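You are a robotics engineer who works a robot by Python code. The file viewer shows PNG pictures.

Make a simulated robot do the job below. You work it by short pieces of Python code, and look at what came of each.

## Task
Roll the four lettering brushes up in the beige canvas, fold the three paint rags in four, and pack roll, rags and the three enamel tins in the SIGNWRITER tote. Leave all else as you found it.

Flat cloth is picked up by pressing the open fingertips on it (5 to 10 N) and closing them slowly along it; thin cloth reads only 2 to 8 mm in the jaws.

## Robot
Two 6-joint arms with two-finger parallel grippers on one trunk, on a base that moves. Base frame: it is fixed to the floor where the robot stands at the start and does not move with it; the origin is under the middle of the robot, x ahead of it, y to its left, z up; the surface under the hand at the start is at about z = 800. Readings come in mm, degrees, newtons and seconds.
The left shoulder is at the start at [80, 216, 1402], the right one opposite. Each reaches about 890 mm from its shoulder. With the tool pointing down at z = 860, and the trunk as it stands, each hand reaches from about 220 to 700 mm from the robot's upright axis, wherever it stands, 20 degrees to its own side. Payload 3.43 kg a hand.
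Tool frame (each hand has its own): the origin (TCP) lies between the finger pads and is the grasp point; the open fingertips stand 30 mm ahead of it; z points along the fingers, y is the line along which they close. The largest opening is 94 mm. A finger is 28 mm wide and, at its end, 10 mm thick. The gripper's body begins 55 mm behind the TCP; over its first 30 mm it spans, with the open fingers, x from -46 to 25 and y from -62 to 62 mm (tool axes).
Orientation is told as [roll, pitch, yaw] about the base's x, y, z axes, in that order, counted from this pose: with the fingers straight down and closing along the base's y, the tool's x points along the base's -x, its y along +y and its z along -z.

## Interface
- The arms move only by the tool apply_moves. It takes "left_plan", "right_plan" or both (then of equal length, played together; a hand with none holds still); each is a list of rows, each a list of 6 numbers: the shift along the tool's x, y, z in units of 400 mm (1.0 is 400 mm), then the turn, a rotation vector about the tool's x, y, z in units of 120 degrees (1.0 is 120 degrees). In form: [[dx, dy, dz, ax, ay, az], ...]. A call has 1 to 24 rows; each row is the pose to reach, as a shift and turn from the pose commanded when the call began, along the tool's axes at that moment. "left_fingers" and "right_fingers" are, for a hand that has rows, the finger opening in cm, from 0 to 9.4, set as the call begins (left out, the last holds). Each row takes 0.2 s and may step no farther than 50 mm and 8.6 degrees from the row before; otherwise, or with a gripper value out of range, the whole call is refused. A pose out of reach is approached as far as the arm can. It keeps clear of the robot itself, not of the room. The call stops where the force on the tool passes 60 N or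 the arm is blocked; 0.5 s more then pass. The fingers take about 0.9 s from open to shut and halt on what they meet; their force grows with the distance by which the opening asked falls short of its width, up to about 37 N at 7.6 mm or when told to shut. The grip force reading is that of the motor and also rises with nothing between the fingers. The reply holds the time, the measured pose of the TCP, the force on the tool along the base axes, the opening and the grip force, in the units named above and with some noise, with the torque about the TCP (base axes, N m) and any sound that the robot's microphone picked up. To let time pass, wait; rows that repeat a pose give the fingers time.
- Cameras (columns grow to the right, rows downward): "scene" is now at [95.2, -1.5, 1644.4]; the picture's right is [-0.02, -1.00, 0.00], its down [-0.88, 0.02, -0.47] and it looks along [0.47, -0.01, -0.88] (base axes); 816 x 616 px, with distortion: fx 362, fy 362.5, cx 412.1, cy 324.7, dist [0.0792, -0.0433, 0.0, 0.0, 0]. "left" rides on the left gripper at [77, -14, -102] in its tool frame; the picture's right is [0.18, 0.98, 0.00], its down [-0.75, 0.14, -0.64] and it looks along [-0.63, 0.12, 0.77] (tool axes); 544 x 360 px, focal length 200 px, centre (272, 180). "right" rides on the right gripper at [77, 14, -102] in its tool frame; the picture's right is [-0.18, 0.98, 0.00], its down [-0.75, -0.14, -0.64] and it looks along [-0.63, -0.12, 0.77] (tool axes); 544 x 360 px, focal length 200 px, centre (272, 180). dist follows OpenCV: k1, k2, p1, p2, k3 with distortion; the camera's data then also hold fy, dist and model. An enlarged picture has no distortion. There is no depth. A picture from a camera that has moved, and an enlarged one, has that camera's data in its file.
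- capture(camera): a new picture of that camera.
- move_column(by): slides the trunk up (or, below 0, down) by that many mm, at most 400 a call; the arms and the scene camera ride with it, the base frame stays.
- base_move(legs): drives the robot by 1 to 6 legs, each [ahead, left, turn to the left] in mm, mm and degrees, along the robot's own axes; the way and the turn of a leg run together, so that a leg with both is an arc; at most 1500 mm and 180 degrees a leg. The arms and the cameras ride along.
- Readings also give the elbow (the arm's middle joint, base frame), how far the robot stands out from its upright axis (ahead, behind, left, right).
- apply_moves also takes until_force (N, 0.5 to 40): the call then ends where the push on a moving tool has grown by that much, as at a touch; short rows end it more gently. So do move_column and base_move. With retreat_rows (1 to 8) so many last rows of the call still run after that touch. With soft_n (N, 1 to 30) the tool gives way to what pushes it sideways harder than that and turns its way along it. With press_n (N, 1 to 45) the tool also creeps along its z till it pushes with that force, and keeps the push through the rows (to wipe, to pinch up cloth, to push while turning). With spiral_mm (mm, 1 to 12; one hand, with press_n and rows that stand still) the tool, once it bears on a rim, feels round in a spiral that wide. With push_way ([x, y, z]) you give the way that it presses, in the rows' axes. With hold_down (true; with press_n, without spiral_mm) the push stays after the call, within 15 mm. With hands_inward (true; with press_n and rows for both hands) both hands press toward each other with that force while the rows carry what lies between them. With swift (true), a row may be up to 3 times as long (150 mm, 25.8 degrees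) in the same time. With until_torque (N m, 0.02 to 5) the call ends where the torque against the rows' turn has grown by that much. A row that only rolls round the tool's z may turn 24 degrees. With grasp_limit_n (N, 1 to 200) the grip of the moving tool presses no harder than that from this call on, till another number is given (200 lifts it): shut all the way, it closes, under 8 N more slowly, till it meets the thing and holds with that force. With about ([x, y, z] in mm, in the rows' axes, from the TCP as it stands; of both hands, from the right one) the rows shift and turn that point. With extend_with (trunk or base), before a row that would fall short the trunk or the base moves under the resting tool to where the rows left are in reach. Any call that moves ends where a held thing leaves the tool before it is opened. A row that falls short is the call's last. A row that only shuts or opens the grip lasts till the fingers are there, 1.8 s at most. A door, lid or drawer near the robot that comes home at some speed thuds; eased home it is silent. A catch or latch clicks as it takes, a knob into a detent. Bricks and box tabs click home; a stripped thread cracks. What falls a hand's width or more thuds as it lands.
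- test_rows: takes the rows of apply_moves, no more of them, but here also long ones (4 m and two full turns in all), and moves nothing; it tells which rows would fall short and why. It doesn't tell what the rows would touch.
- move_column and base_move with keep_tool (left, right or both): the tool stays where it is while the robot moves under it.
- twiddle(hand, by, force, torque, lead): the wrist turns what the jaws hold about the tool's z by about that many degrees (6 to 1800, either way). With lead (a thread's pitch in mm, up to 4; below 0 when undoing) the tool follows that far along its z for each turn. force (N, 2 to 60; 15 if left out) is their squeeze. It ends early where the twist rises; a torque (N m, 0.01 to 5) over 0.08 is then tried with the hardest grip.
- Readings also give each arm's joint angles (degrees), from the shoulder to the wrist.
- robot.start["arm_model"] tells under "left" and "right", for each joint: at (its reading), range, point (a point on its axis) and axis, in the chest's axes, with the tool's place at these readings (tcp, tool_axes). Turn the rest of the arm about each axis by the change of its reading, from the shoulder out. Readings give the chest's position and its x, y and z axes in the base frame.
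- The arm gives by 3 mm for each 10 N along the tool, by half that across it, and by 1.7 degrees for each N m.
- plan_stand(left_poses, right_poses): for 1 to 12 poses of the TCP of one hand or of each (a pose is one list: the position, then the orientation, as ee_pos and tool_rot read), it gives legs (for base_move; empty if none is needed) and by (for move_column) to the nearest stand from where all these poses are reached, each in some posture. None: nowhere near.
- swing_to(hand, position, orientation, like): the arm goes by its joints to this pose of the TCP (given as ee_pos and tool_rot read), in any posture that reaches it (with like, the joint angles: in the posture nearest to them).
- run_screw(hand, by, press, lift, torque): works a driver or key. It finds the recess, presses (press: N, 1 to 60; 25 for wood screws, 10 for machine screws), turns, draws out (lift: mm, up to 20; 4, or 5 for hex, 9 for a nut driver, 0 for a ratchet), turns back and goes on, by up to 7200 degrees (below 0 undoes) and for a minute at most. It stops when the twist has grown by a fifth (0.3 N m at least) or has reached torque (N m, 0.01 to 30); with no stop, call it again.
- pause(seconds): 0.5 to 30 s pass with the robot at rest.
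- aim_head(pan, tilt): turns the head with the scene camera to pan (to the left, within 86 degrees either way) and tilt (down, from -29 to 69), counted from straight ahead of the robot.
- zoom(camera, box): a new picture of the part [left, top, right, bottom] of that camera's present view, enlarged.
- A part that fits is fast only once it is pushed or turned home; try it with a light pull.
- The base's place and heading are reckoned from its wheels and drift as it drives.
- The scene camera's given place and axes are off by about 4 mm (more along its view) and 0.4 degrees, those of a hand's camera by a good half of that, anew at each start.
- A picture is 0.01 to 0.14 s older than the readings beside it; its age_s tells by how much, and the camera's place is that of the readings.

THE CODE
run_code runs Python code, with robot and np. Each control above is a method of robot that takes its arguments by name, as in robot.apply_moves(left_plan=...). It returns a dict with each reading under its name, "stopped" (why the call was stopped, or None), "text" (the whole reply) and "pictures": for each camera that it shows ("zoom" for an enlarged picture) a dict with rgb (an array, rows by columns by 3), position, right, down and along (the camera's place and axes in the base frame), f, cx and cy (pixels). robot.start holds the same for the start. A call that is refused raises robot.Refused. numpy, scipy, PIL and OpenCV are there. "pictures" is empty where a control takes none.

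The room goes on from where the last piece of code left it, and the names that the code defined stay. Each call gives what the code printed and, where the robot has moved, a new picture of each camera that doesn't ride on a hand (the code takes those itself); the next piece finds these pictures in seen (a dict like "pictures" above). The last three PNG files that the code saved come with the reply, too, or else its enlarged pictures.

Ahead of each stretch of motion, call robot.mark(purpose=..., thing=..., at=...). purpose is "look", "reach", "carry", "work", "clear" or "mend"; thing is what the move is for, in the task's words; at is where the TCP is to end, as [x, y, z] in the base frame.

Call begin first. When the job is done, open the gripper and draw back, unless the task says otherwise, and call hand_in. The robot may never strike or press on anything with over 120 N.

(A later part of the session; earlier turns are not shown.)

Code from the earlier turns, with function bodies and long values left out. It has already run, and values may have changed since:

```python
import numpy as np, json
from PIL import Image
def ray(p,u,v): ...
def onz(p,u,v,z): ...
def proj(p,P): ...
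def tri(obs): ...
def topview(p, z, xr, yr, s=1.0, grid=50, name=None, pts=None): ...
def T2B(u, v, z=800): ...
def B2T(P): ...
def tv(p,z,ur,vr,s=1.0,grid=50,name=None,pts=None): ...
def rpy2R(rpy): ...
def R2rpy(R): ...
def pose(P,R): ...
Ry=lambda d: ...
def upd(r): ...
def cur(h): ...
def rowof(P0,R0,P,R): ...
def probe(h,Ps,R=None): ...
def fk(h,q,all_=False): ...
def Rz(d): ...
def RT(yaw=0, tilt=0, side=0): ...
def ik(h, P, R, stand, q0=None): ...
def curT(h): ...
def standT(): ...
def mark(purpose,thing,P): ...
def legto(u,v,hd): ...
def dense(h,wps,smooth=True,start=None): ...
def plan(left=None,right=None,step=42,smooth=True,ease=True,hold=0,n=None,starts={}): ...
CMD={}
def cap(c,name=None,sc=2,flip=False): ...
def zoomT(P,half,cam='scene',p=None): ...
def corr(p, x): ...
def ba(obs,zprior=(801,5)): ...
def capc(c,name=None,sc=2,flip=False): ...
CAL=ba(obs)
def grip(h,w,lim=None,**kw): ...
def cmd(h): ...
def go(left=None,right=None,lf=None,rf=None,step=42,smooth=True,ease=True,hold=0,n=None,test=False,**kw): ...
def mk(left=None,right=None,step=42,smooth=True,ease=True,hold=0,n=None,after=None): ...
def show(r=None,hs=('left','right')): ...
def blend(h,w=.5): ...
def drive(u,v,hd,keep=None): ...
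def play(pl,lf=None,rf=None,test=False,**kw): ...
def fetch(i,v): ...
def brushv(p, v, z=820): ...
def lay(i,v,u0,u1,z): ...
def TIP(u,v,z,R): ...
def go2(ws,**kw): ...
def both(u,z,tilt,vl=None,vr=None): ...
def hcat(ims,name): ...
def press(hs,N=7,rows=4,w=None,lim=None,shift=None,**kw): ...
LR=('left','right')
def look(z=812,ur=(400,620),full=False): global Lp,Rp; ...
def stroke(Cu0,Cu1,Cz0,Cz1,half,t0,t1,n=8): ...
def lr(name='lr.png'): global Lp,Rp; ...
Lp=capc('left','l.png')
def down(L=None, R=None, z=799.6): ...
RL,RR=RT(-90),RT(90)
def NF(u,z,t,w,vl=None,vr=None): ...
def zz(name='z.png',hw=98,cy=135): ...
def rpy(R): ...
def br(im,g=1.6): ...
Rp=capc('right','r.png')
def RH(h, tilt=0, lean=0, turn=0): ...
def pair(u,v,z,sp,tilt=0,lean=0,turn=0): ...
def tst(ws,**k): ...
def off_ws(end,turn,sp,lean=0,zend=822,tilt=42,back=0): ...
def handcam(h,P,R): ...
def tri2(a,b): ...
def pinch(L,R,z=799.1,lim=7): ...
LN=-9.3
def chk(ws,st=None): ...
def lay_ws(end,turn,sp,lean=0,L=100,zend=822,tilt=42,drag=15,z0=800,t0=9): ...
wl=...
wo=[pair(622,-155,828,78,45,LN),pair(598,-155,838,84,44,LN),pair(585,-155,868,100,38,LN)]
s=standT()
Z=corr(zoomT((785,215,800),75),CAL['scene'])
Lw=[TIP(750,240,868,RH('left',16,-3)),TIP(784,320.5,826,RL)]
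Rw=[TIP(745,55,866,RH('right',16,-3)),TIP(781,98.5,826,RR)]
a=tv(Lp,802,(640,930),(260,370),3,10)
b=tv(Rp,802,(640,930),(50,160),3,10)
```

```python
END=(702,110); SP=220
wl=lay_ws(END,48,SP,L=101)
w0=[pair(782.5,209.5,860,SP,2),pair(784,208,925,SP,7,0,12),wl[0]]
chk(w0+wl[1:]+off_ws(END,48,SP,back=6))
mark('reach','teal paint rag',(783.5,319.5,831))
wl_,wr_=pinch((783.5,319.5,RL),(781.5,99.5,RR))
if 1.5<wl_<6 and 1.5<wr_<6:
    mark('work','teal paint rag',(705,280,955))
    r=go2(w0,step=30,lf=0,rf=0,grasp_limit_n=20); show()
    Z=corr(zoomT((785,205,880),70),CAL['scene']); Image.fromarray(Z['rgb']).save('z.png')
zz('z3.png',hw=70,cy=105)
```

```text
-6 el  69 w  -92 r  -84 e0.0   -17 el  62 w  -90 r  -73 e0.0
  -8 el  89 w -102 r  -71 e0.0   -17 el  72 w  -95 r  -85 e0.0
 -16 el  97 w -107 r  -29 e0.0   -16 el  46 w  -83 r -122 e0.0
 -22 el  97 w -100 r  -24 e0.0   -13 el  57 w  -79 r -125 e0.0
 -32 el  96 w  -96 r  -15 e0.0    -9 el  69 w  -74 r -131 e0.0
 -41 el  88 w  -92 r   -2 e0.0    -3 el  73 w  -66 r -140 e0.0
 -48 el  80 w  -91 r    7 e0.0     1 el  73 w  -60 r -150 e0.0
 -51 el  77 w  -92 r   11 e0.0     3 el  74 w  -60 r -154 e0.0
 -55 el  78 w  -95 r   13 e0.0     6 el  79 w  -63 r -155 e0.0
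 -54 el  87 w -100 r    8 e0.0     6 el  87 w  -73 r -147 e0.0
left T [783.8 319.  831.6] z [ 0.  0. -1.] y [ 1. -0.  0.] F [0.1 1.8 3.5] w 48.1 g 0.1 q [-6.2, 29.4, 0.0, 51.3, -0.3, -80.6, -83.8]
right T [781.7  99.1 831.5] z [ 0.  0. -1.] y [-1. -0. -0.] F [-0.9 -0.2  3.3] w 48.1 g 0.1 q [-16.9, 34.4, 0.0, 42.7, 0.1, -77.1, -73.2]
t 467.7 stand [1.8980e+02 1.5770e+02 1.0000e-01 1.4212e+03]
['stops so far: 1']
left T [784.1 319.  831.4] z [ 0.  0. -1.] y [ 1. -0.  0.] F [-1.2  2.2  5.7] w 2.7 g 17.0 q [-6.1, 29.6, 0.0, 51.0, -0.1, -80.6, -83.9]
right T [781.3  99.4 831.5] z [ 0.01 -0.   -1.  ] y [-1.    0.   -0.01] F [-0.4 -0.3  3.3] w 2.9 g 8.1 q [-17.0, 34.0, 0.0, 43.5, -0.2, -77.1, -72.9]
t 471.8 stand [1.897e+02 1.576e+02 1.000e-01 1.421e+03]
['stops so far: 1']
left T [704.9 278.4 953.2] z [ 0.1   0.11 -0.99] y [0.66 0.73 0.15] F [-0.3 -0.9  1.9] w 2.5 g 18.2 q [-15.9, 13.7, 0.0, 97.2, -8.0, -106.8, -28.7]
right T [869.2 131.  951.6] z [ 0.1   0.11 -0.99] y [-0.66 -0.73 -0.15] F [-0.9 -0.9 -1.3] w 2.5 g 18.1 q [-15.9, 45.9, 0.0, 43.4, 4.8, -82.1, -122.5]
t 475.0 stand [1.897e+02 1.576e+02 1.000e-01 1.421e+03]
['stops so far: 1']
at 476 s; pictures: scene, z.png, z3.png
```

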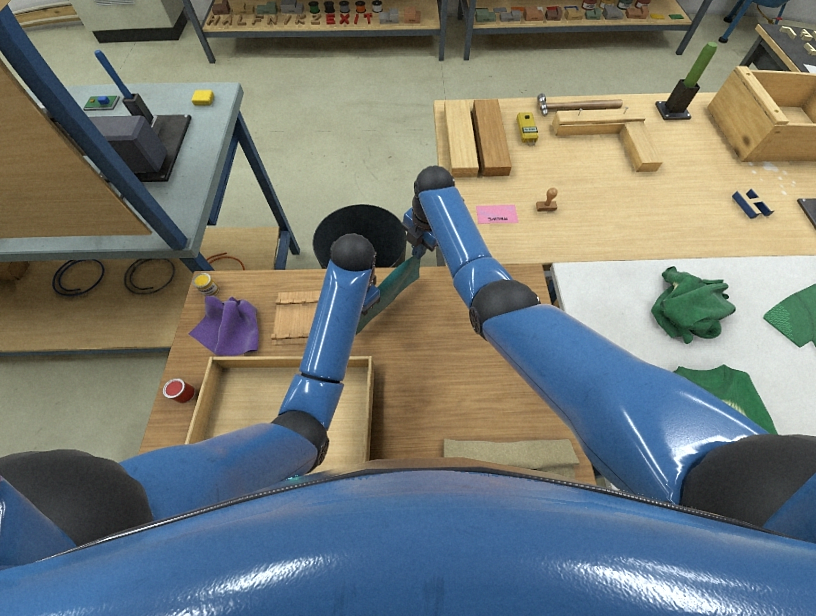

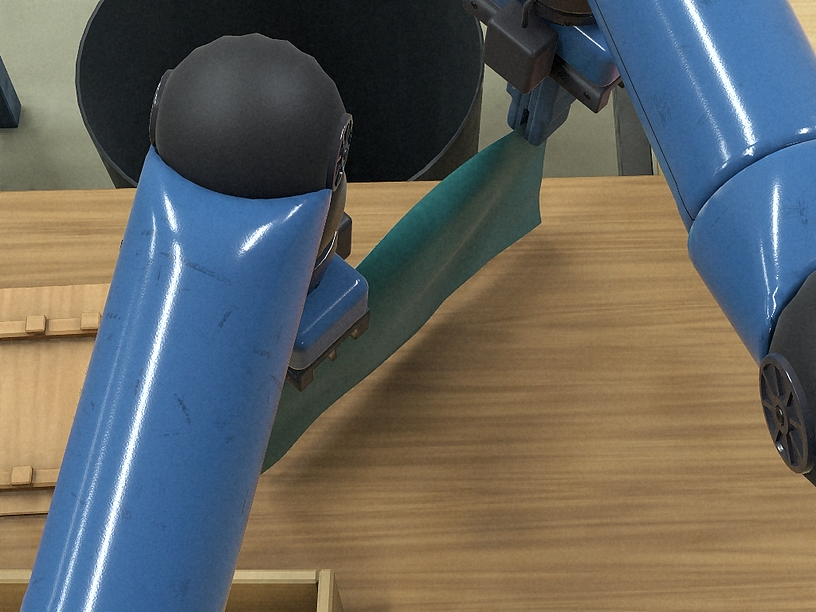

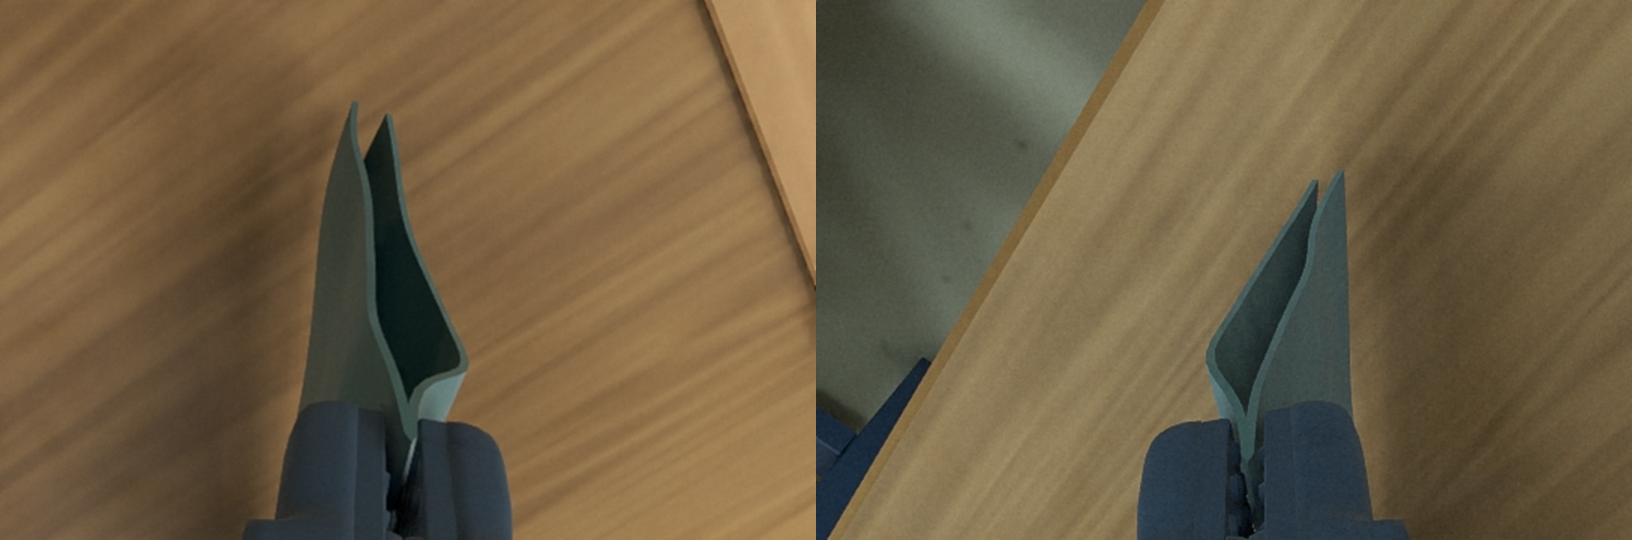

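```python
wl=lay_ws(END,48,SP,L=106,drag=10)[1:]
t_=tst(wl+off_ws(END,48,SP,back=6),hold=1); print(t_)
if t_.startswith('every'):
    mark('work','teal paint rag',(607,169,845))
    r=go2(wl,step=24)
    mark('clear','teal paint rag',(582,141,882))
    r=go([cmd('left')],[cmd('right')],lf=22,rf=22,n=1,hold=1,grasp_limit_n=200)
    r=go2(off_ws(END,48,SP,back=6),step=18,ease=False); show(); lr()
    Z=corr(zoomT((725,150,810),75),CAL['scene']); tv(Z,803,(550,890),(-20,320),2.5,25,'top.png')
```

```text
every row is in reach
left T [581.4 140.8 882.3] z [ 0.4   0.44 -0.81] y [0.54 0.6  0.59] F [-1.8  2.2  2.4] w 21.6 g 0.1 q [-54.4, 6.5, 0.0, 87.1, -35.9, -100.0, 8.0]
right T [744.5  -6.7 882.2] z [ 0.4   0.43 -0.81] y [-0.54 -0.6  -0.59] F [-1.   0.9  0.5] w 21.6 g 0.0 q [5.5, 6.4, 0.0, 87.3, 29.5, -72.5, -147.2]
t 480.9 stand [1.897e+02 1.576e+02 1.000e-01 1.421e+03]
['stops so far: 1']
at 481 s; pictures: scene, lr.png, top.png
```

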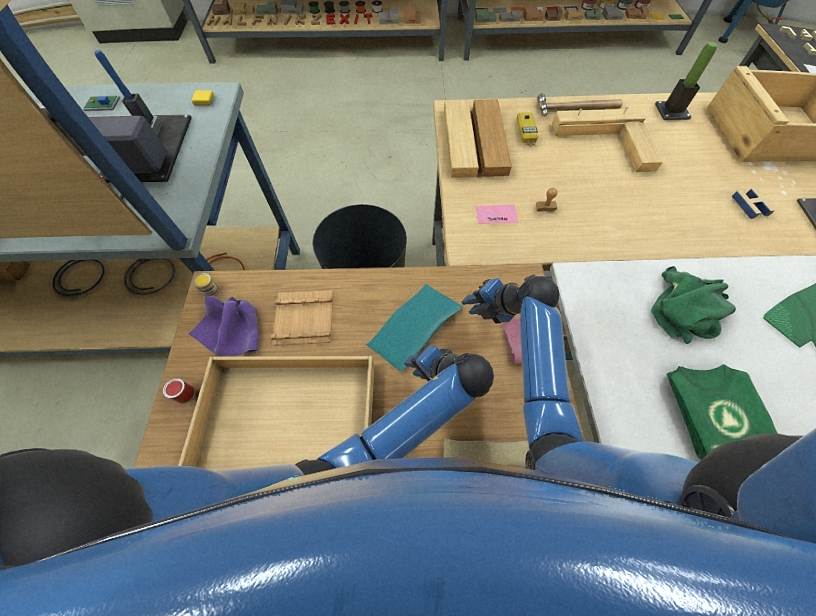

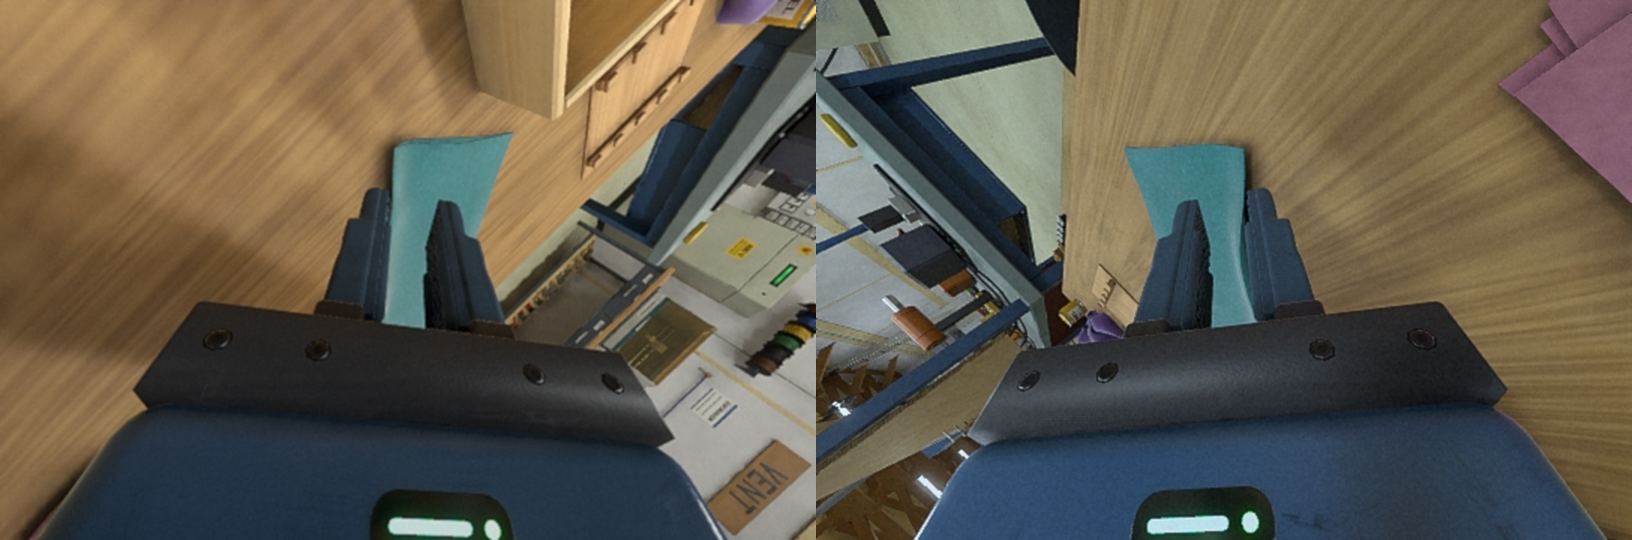

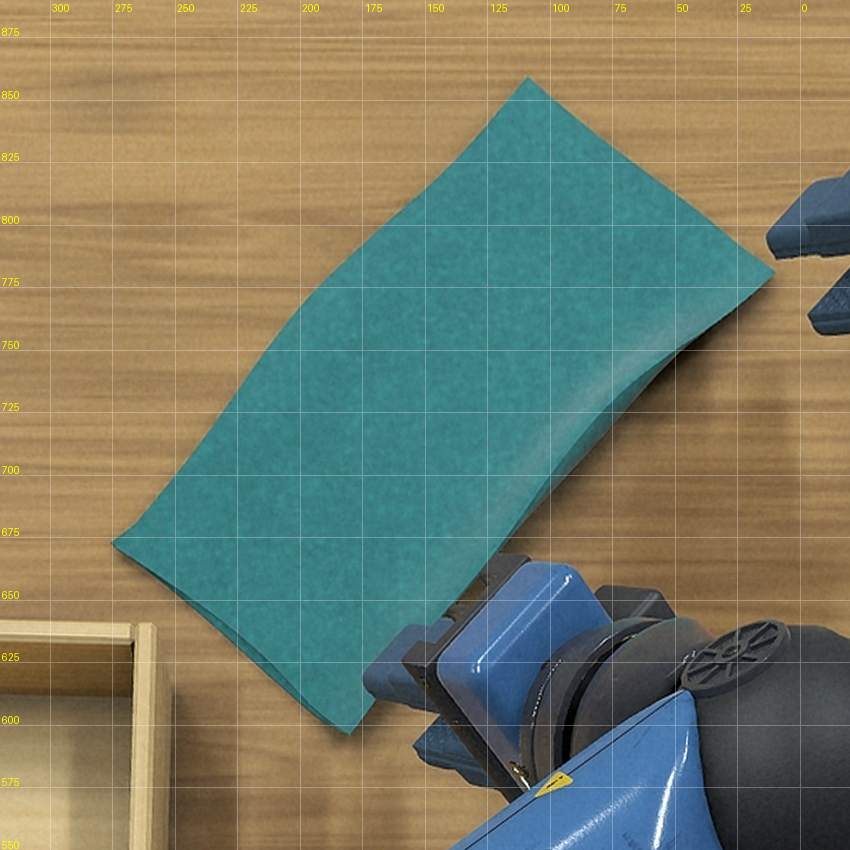

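```python
C2=(733,148); T2=-41
ws=[pair(698,106,875,200,16,-2,20),pair(726,140,862,140,3,-7,-25),pair(*C2,832,77,0,LN,T2)]
chk(ws+[pair(*C2,800,75,0,LN,T2)])
t_=tst(ws+[pair(*C2,801,75,0,LN,T2)],hold=2); print(t_)
if t_.startswith('every'):
    mark('reach','teal paint rag',(761,181,862))
    r=go2(ws,lf=88,rf=88,step=36); show(); lr()
    a=tv(Lp,803,(580,880),(-10,290),2.6,25); b=tv(Rp,803,(580,880),(-10,290),2.6,25)
    hcat([a,b],'top.png')
```

```text
-30 el  99 w  -91 r  -42 e0.0    -6 el  94 w  -88 r -104 e0.0
 -16 el  69 w  -92 r  -99 e0.0   -16 el  91 w  -94 r  -49 e0.0
 -18 el  50 w  -87 r -114 e0.0   -20 el  81 w  -86 r  -29 e0.0
 -18 el  39 w  -79 r -115 e0.0   -20 el  74 w  -80 r  -30 e0.0
every row is in reach
left T [761.2 180.6 861.3] z [-0.11 -0.12 -0.99] y [ 0.75 -0.66 -0.  ] F [-0.5  1.   1.1] w 88.0 g 0.0 q [-18.2, 33.4, 0.0, 49.6, 8.4, -86.8, -113.5]
right T [704.6 115.7 860.8] z [ 0.11  0.12 -0.99] y [-0.76  0.65 -0.01] F [ 0.3 -0.9 -1.3] w 87.9 g 0.0 q [-19.7, 13.4, 0.0, 80.8, 4.4, -85.9, -29.6]
t 485.3 stand [1.897e+02 1.576e+02 1.000e-01 1.421e+03]
['stops so far: 1']
at 485 s; pictures: scene, lr.png, top.png
```

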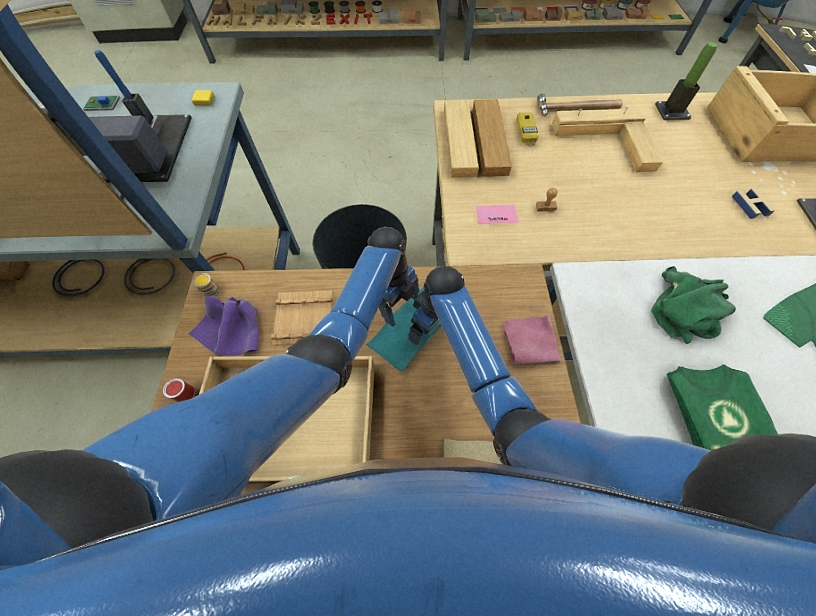

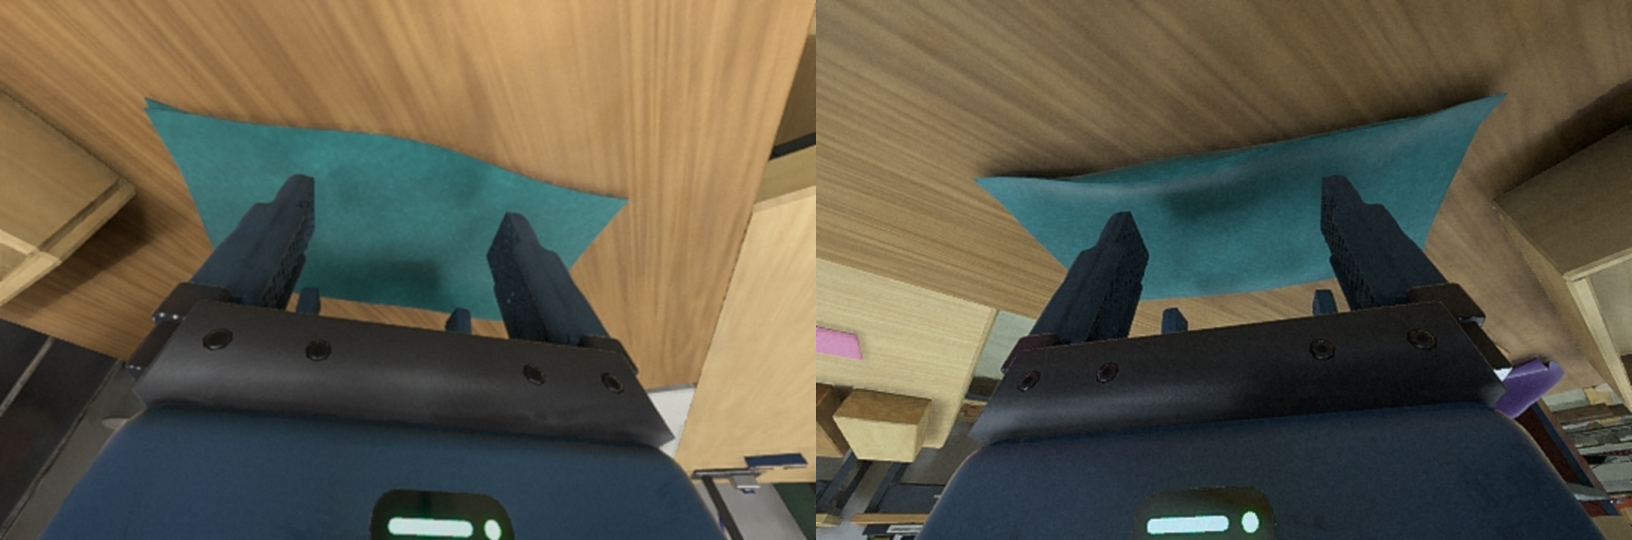

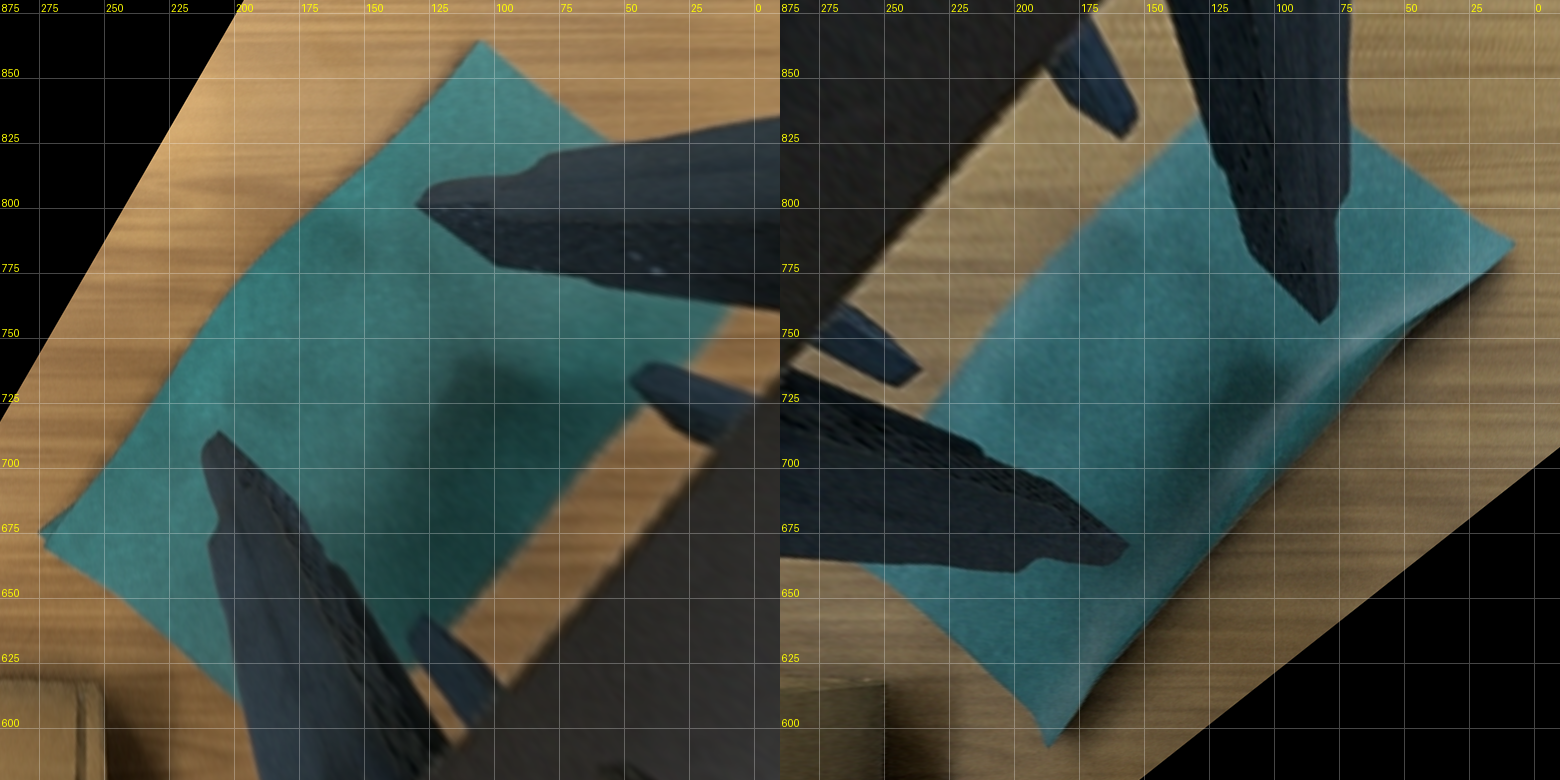

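```python
C2=(731.5,146.5); LN=-10; S2=72
mark('work','teal paint rag',(758,177,832))
r=go2([pair(*C2,813,S2,0,LN,T2),pair(*C2,806,S2,0,LN,T2),pair(*C2,800.3,S2,0,LN,T2)],step=8,ease=False,smooth=False); show()
r=grip(LR,40,7); lr()
r=grip(LR,0,200); CMD.clear(); show()
zz('z2.png',hw=110,cy=140)
```

```text
left T [758.6 177.7 833.9] z [-0.11 -0.13 -0.99] y [ 0.76 -0.65 -0.  ] F [0.3 1.7 7.1] w 88.0 g 0.0 q [-18.3, 36.2, 0.0, 39.2, 9.1, -79.5, -114.6]
right T [704.8 115.7 833.6] z [ 0.11  0.13 -0.99] y [-0.76  0.65 -0.  ] F [ 0.1 -1.5  4.9] w 87.8 g 0.1 q [-19.4, 13.9, 0.0, 74.9, 4.9, -80.3, -30.3]
t 486.5 stand [1.8970e+02 1.5760e+02 1.0000e-01 1.4213e+03]
['stops so far: 1']
left T [758.6 177.2 833.9] z [-0.11 -0.13 -0.99] y [ 0.75 -0.66 -0.  ] F [-1.1  0.1  9.5] w 6.8 g 32.1 q [-18.4, 36.1, 0.0, 39.5, 9.2, -79.7, -114.7]
right T [704.8 116.  833.7] z [ 0.11  0.14 -0.98] y [-0.75  0.66  0.  ] F [-1.2  1.4  5.7] w 6.1 g 16.8 q [-19.3, 13.7, 0.0, 75.3, 5.3, -80.2, -30.1]
t 496.9 stand [1.897e+02 1.576e+02 1.000e-01 1.421e+03]
['stops so far: 1']
at 497 s; pictures: scene, lr.png, z2.png
```

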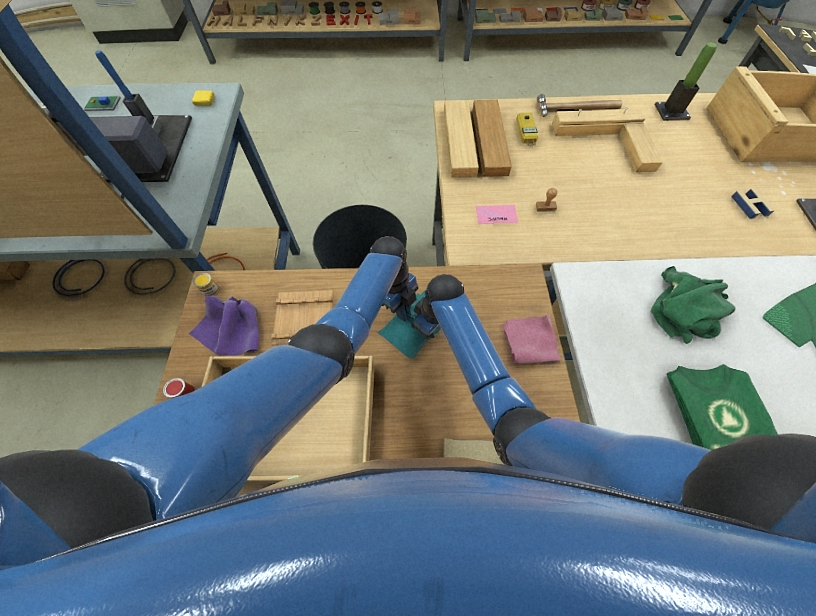

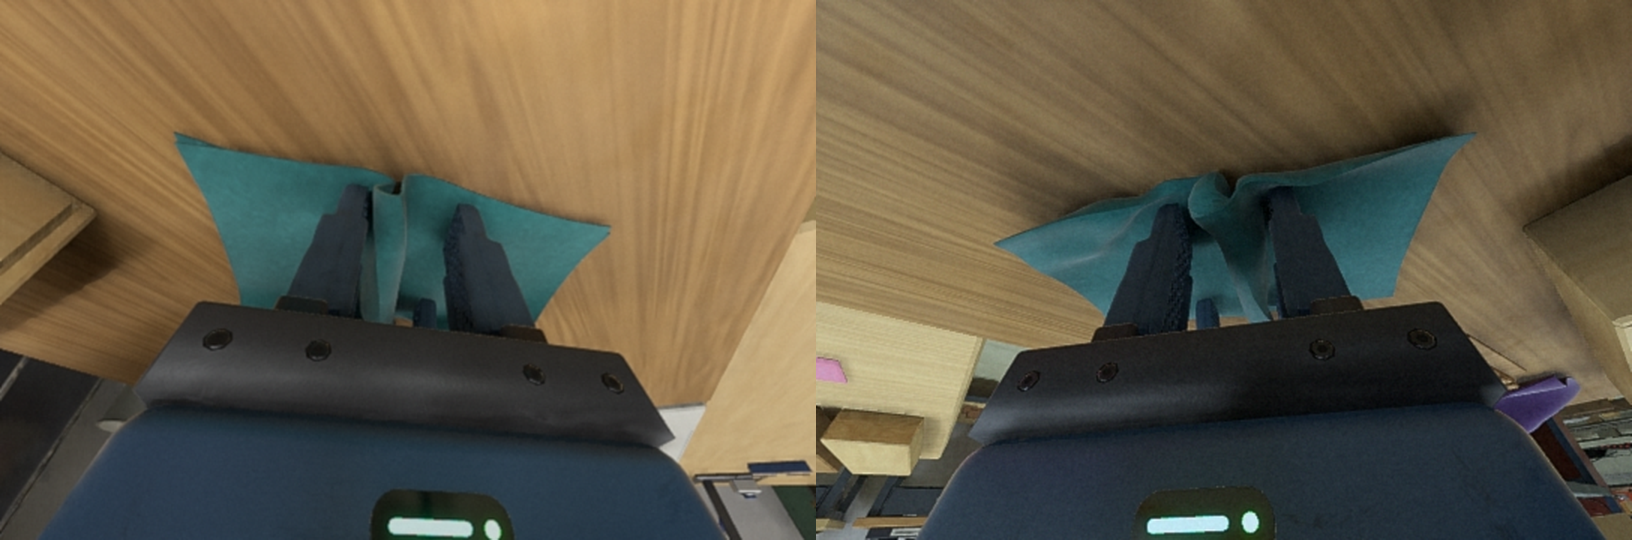

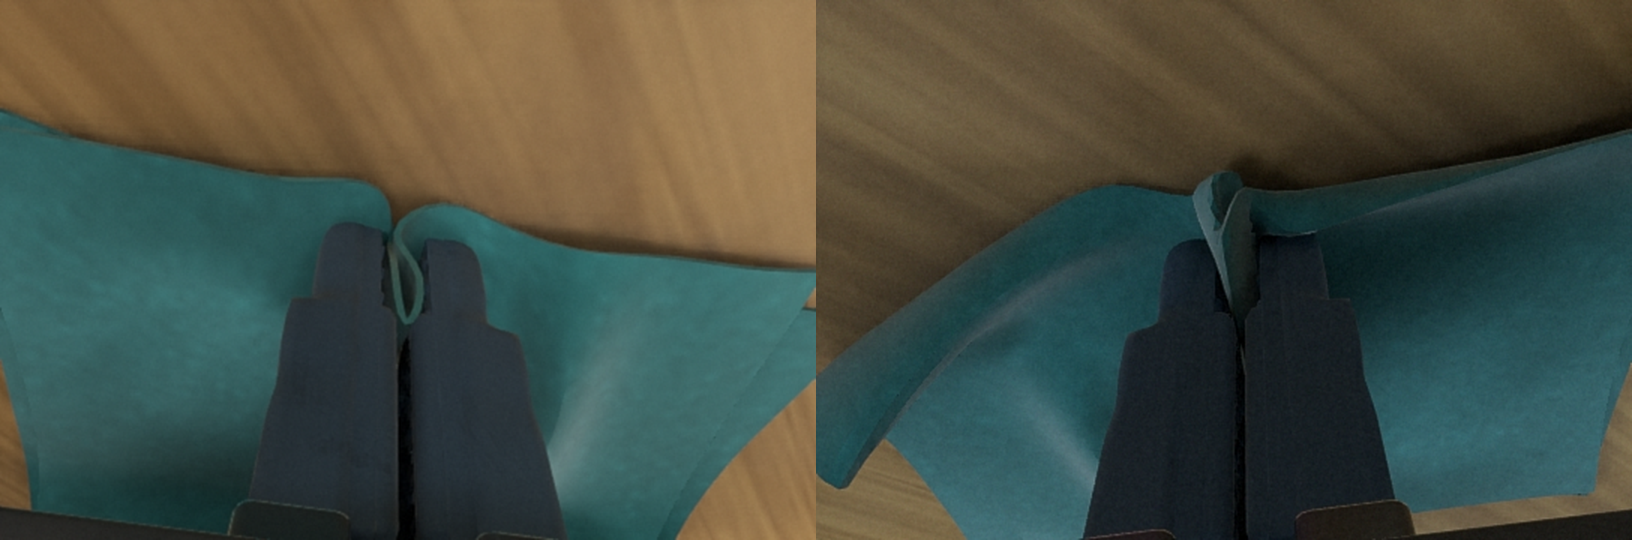

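```python
def lay4(u,v,sp,ln,z0=800,turn=0):
    d=Rz(turn)@np.array([1.,0,0])
    return [pair(u+d[0]*s,v+d[1]*s,z0+z,sp,t,ln,turn) for s,z,t in ((117,108,22),(107,93,32),(83,80,39),(50,58,43),(18,36,45),(0,26,45))]
EU,EV=790,282
wl=lay4(EU,EV,S2,LN)
wo=[pair(EU-26,EV,829,S2+3,45,LN),pair(EU-45,EV,846,S2+10,43,LN),pair(EU-50,EV,882,100,34,LN)]
ws=[pair(*C2,850,S2,1,LN,T2),pair(752,165,906,S2,6,LN,-33),pair(835,235,914,S2,15,LN,-13),wl[0]]
chk(ws+wl[1:]+wo)
t_=tst(ws+wl[1:]+wo,hold=1); print(t_)
if t_.startswith('every'):
    mark('work','teal paint rag',(896,323,936))
    r=go2(ws,step=28); show()
    Z=zoomT((900,282,880),50); Image.fromarray(Z['rgb']).save('z.png')
    zz('z2.png',hw=90,cy=112)
```

```text
-18 el  56 w  -91 r -113 e0.0   -20 el  85 w  -88 r  -29 e0.0
 -15 el  72 w  -97 r -107 e0.0   -22 el  89 w  -94 r  -35 e0.0
  -6 el  70 w  -86 r  -98 e0.0   -25 el  66 w  -80 r  -53 e0.0
  -2 el  60 w  -71 r  -92 e0.0   -25 el  26 w  -54 r  -66 e0.0
  -2 el  68 w  -61 r  -94 e0.0   -27 el  44 w  -50 r  -63 e0.0
  -2 el  75 w  -53 r  -95 e0.0   -30 el  54 w  -46 r  -58 e0.0
  -2 el  79 w  -46 r  -97 e0.0   -32 el  59 w  -42 r  -52 e0.0
  -2 el  81 w  -41 r  -98 e0.0   -35 el  62 w  -39 r  -46 e0.0
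  -2 el  83 w  -39 r  -99 e0.0   -36 el  63 w  -39 r  -43 e0.0
  -2 el  88 w  -40 r  -98 e0.0   -38 el  70 w  -42 r  -42 e0.0
  -2 el  95 w  -47 r  -97 e0.0   -39 el  78 w  -48 r  -45 e0.0
  -0 el 102 w  -66 r  -94 e0.0   -36 el  87 w  -64 r  -55 e0.0
every row is in reach
left T [896.  323.8 930.8] z [ 0.37 -0.17 -0.91] y [ 0.93 -0.    0.37] F [-1.2 -0.6  0.6] w 6.3 g 29.4 q [-1.5, 34.0, 0.0, 58.5, 9.9, -70.7, -91.9]
right T [895.6 239.9 930.7] z [ 0.37  0.17 -0.91] y [-0.93  0.   -0.37] F [0.  1.3 1.1] w 4.0 g 8.5 q [-25.4, 53.6, 0.0, 21.6, -0.1, -51.3, -66.4]
t 500.1 stand [1.897e+02 1.576e+02 1.000e-01 1.421e+03]
['stops so far: 1']
at 501 s; pictures: scene, z.png, z2.png
```

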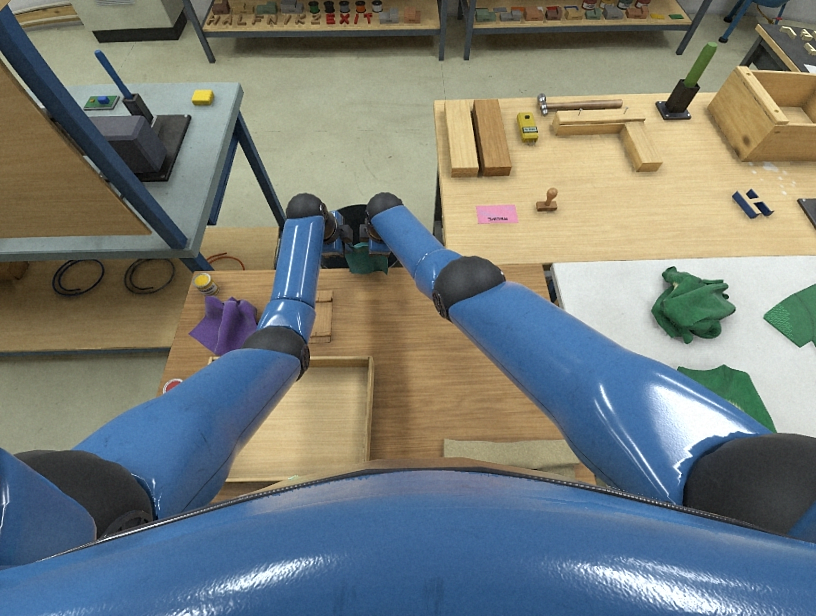

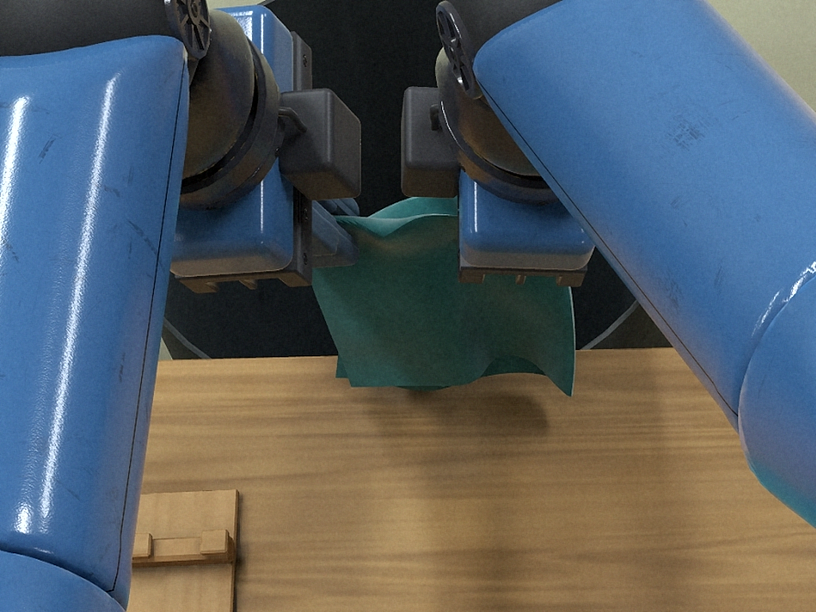

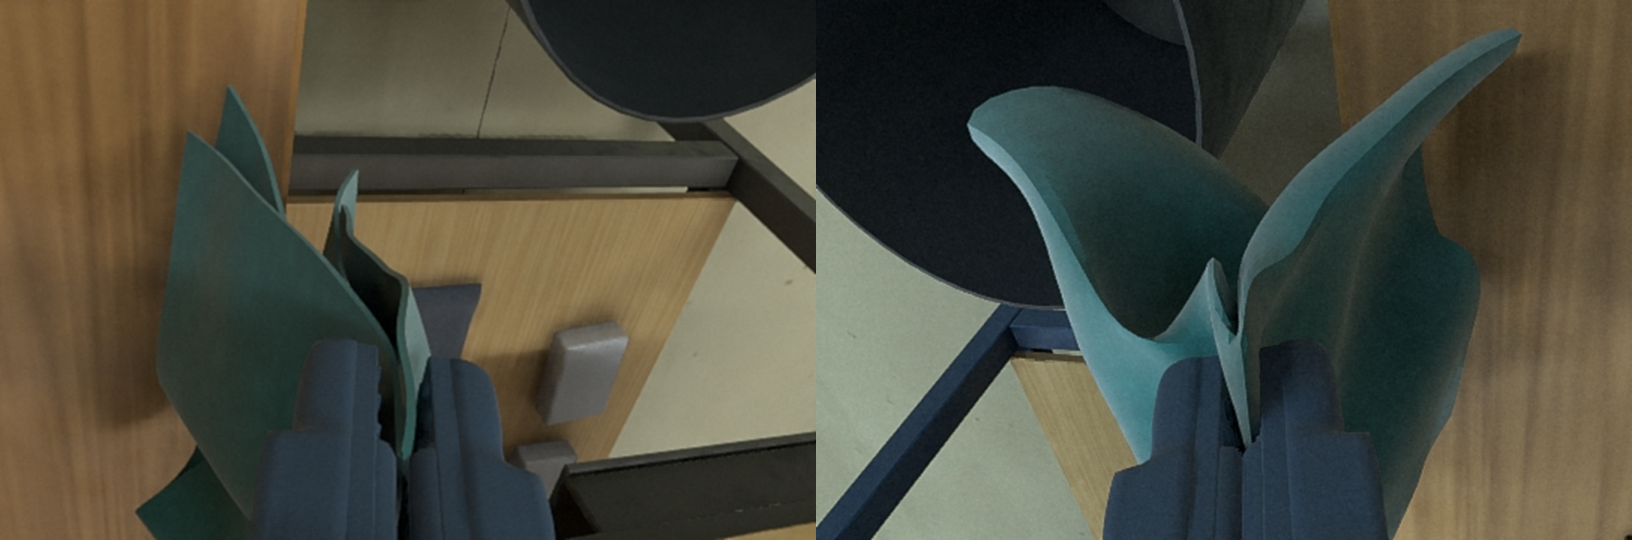

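```python
mark('work','teal paint rag',(769,323,847))
r=go2(wl[1:],step=20,lf=0,rf=0); show()
Z=zoomT((830,282,820),45); Image.fromarray(Z['rgb']).save('z.png')
mark('clear','teal paint rag',(723,337,906))
r=go([cmd('left')],[cmd('right')],lf=28,rf=28,n=1,hold=1,grasp_limit_n=200)
r=go2(wo,step=18,ease=False); show(); lr()
Z=corr(zoomT((820,282,810),45),CAL['scene']); tv(Z,806,(720,930),(180,390),4,25,'top.png')
```

```text
left T [768.8 323.3 845.7] z [ 0.69 -0.17 -0.7 ] y [0.71 0.01 0.7 ] F [0.3 0.7 1.9] w 6.3 g 29.9 q [-2.4, 1.4, 0.0, 82.4, 13.2, -39.5, -98.1]
right T [768.7 241.1 845.8] z [ 0.69  0.17 -0.7 ] y [-0.71  0.   -0.7 ] F [-1.7 -0.7  0. ] w 4.0 g 8.5 q [-36.4, 16.6, 0.0, 62.8, -25.8, -39.0, -43.4]
t 503.6 stand [1.897e+02 1.576e+02 1.000e-01 1.421e+03]
['stops so far: 1']
left T [723.1 336.9 906.4] z [ 0.55 -0.18 -0.81] y [ 0.83 -0.    0.56] F [-2.4 -1.3  1.2] w 28.3 g 0.1 q [-0.2, -2.5, 0.0, 102.1, 11.1, -65.6, -94.5]
right T [724.3 226.8 907.1] z [ 0.55  0.17 -0.82] y [-0.83 -0.01 -0.56] F [-1.4  0.7  0.1] w 28.1 g 0.0 q [-35.9, 10.7, 0.0, 86.6, -11.7, -63.9, -55.6]
t 507.1 stand [1.898e+02 1.577e+02 1.000e-01 1.421e+03]
['stops so far: 1']
at 507 s; pictures: scene, z.png, lr.png, top.png
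```

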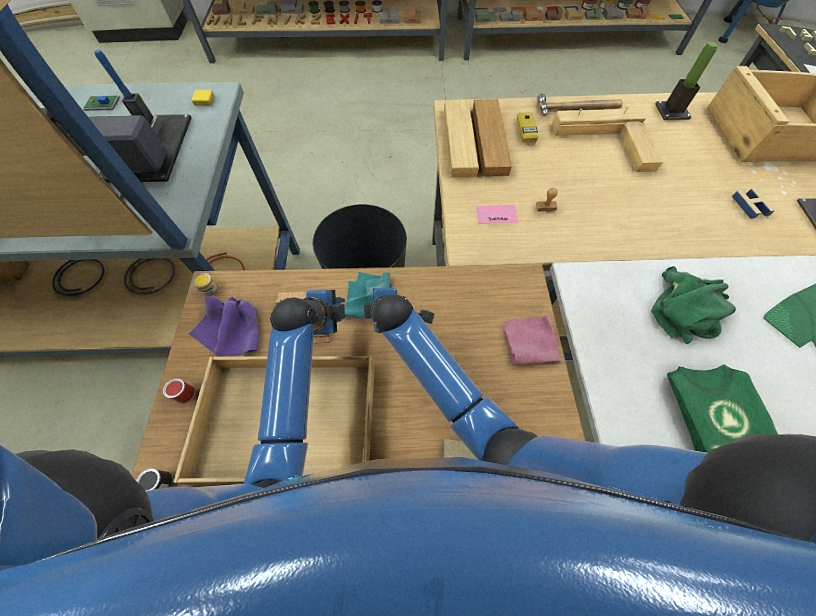

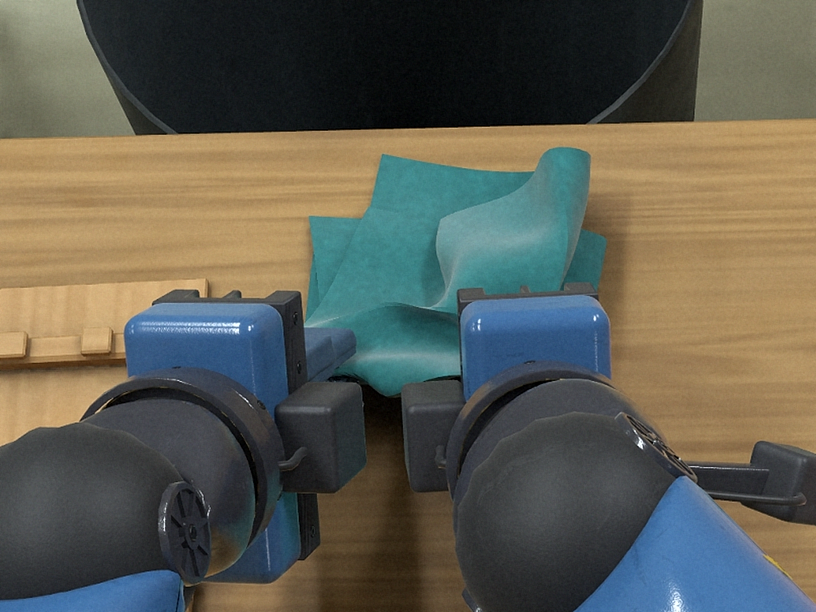

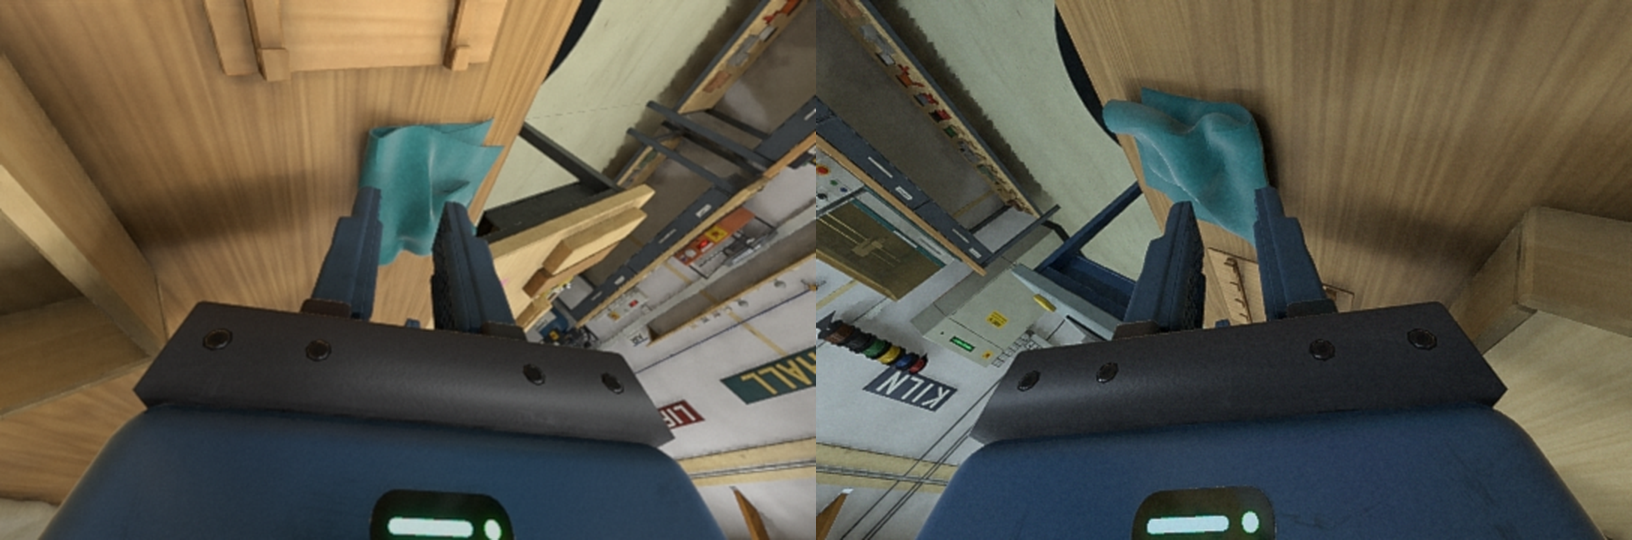

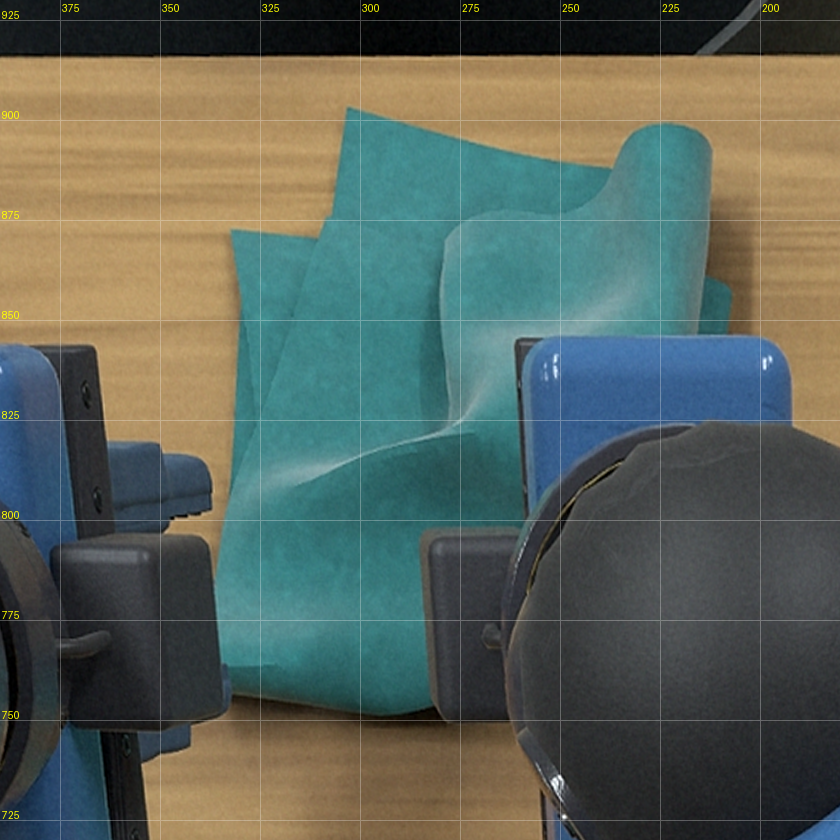

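```python
ZP1=corr(zoomT((750,645,810),42),CAL['scene']); Image.fromarray(ZP1['rgb']).resize((1224,918),Image.LANCZOS).save('z.png')
tv(ZP1,802,(620,900),(520,790),3.2,25,'top.png')
```

```text
at 507 s; pictures: z.png, top.png
```

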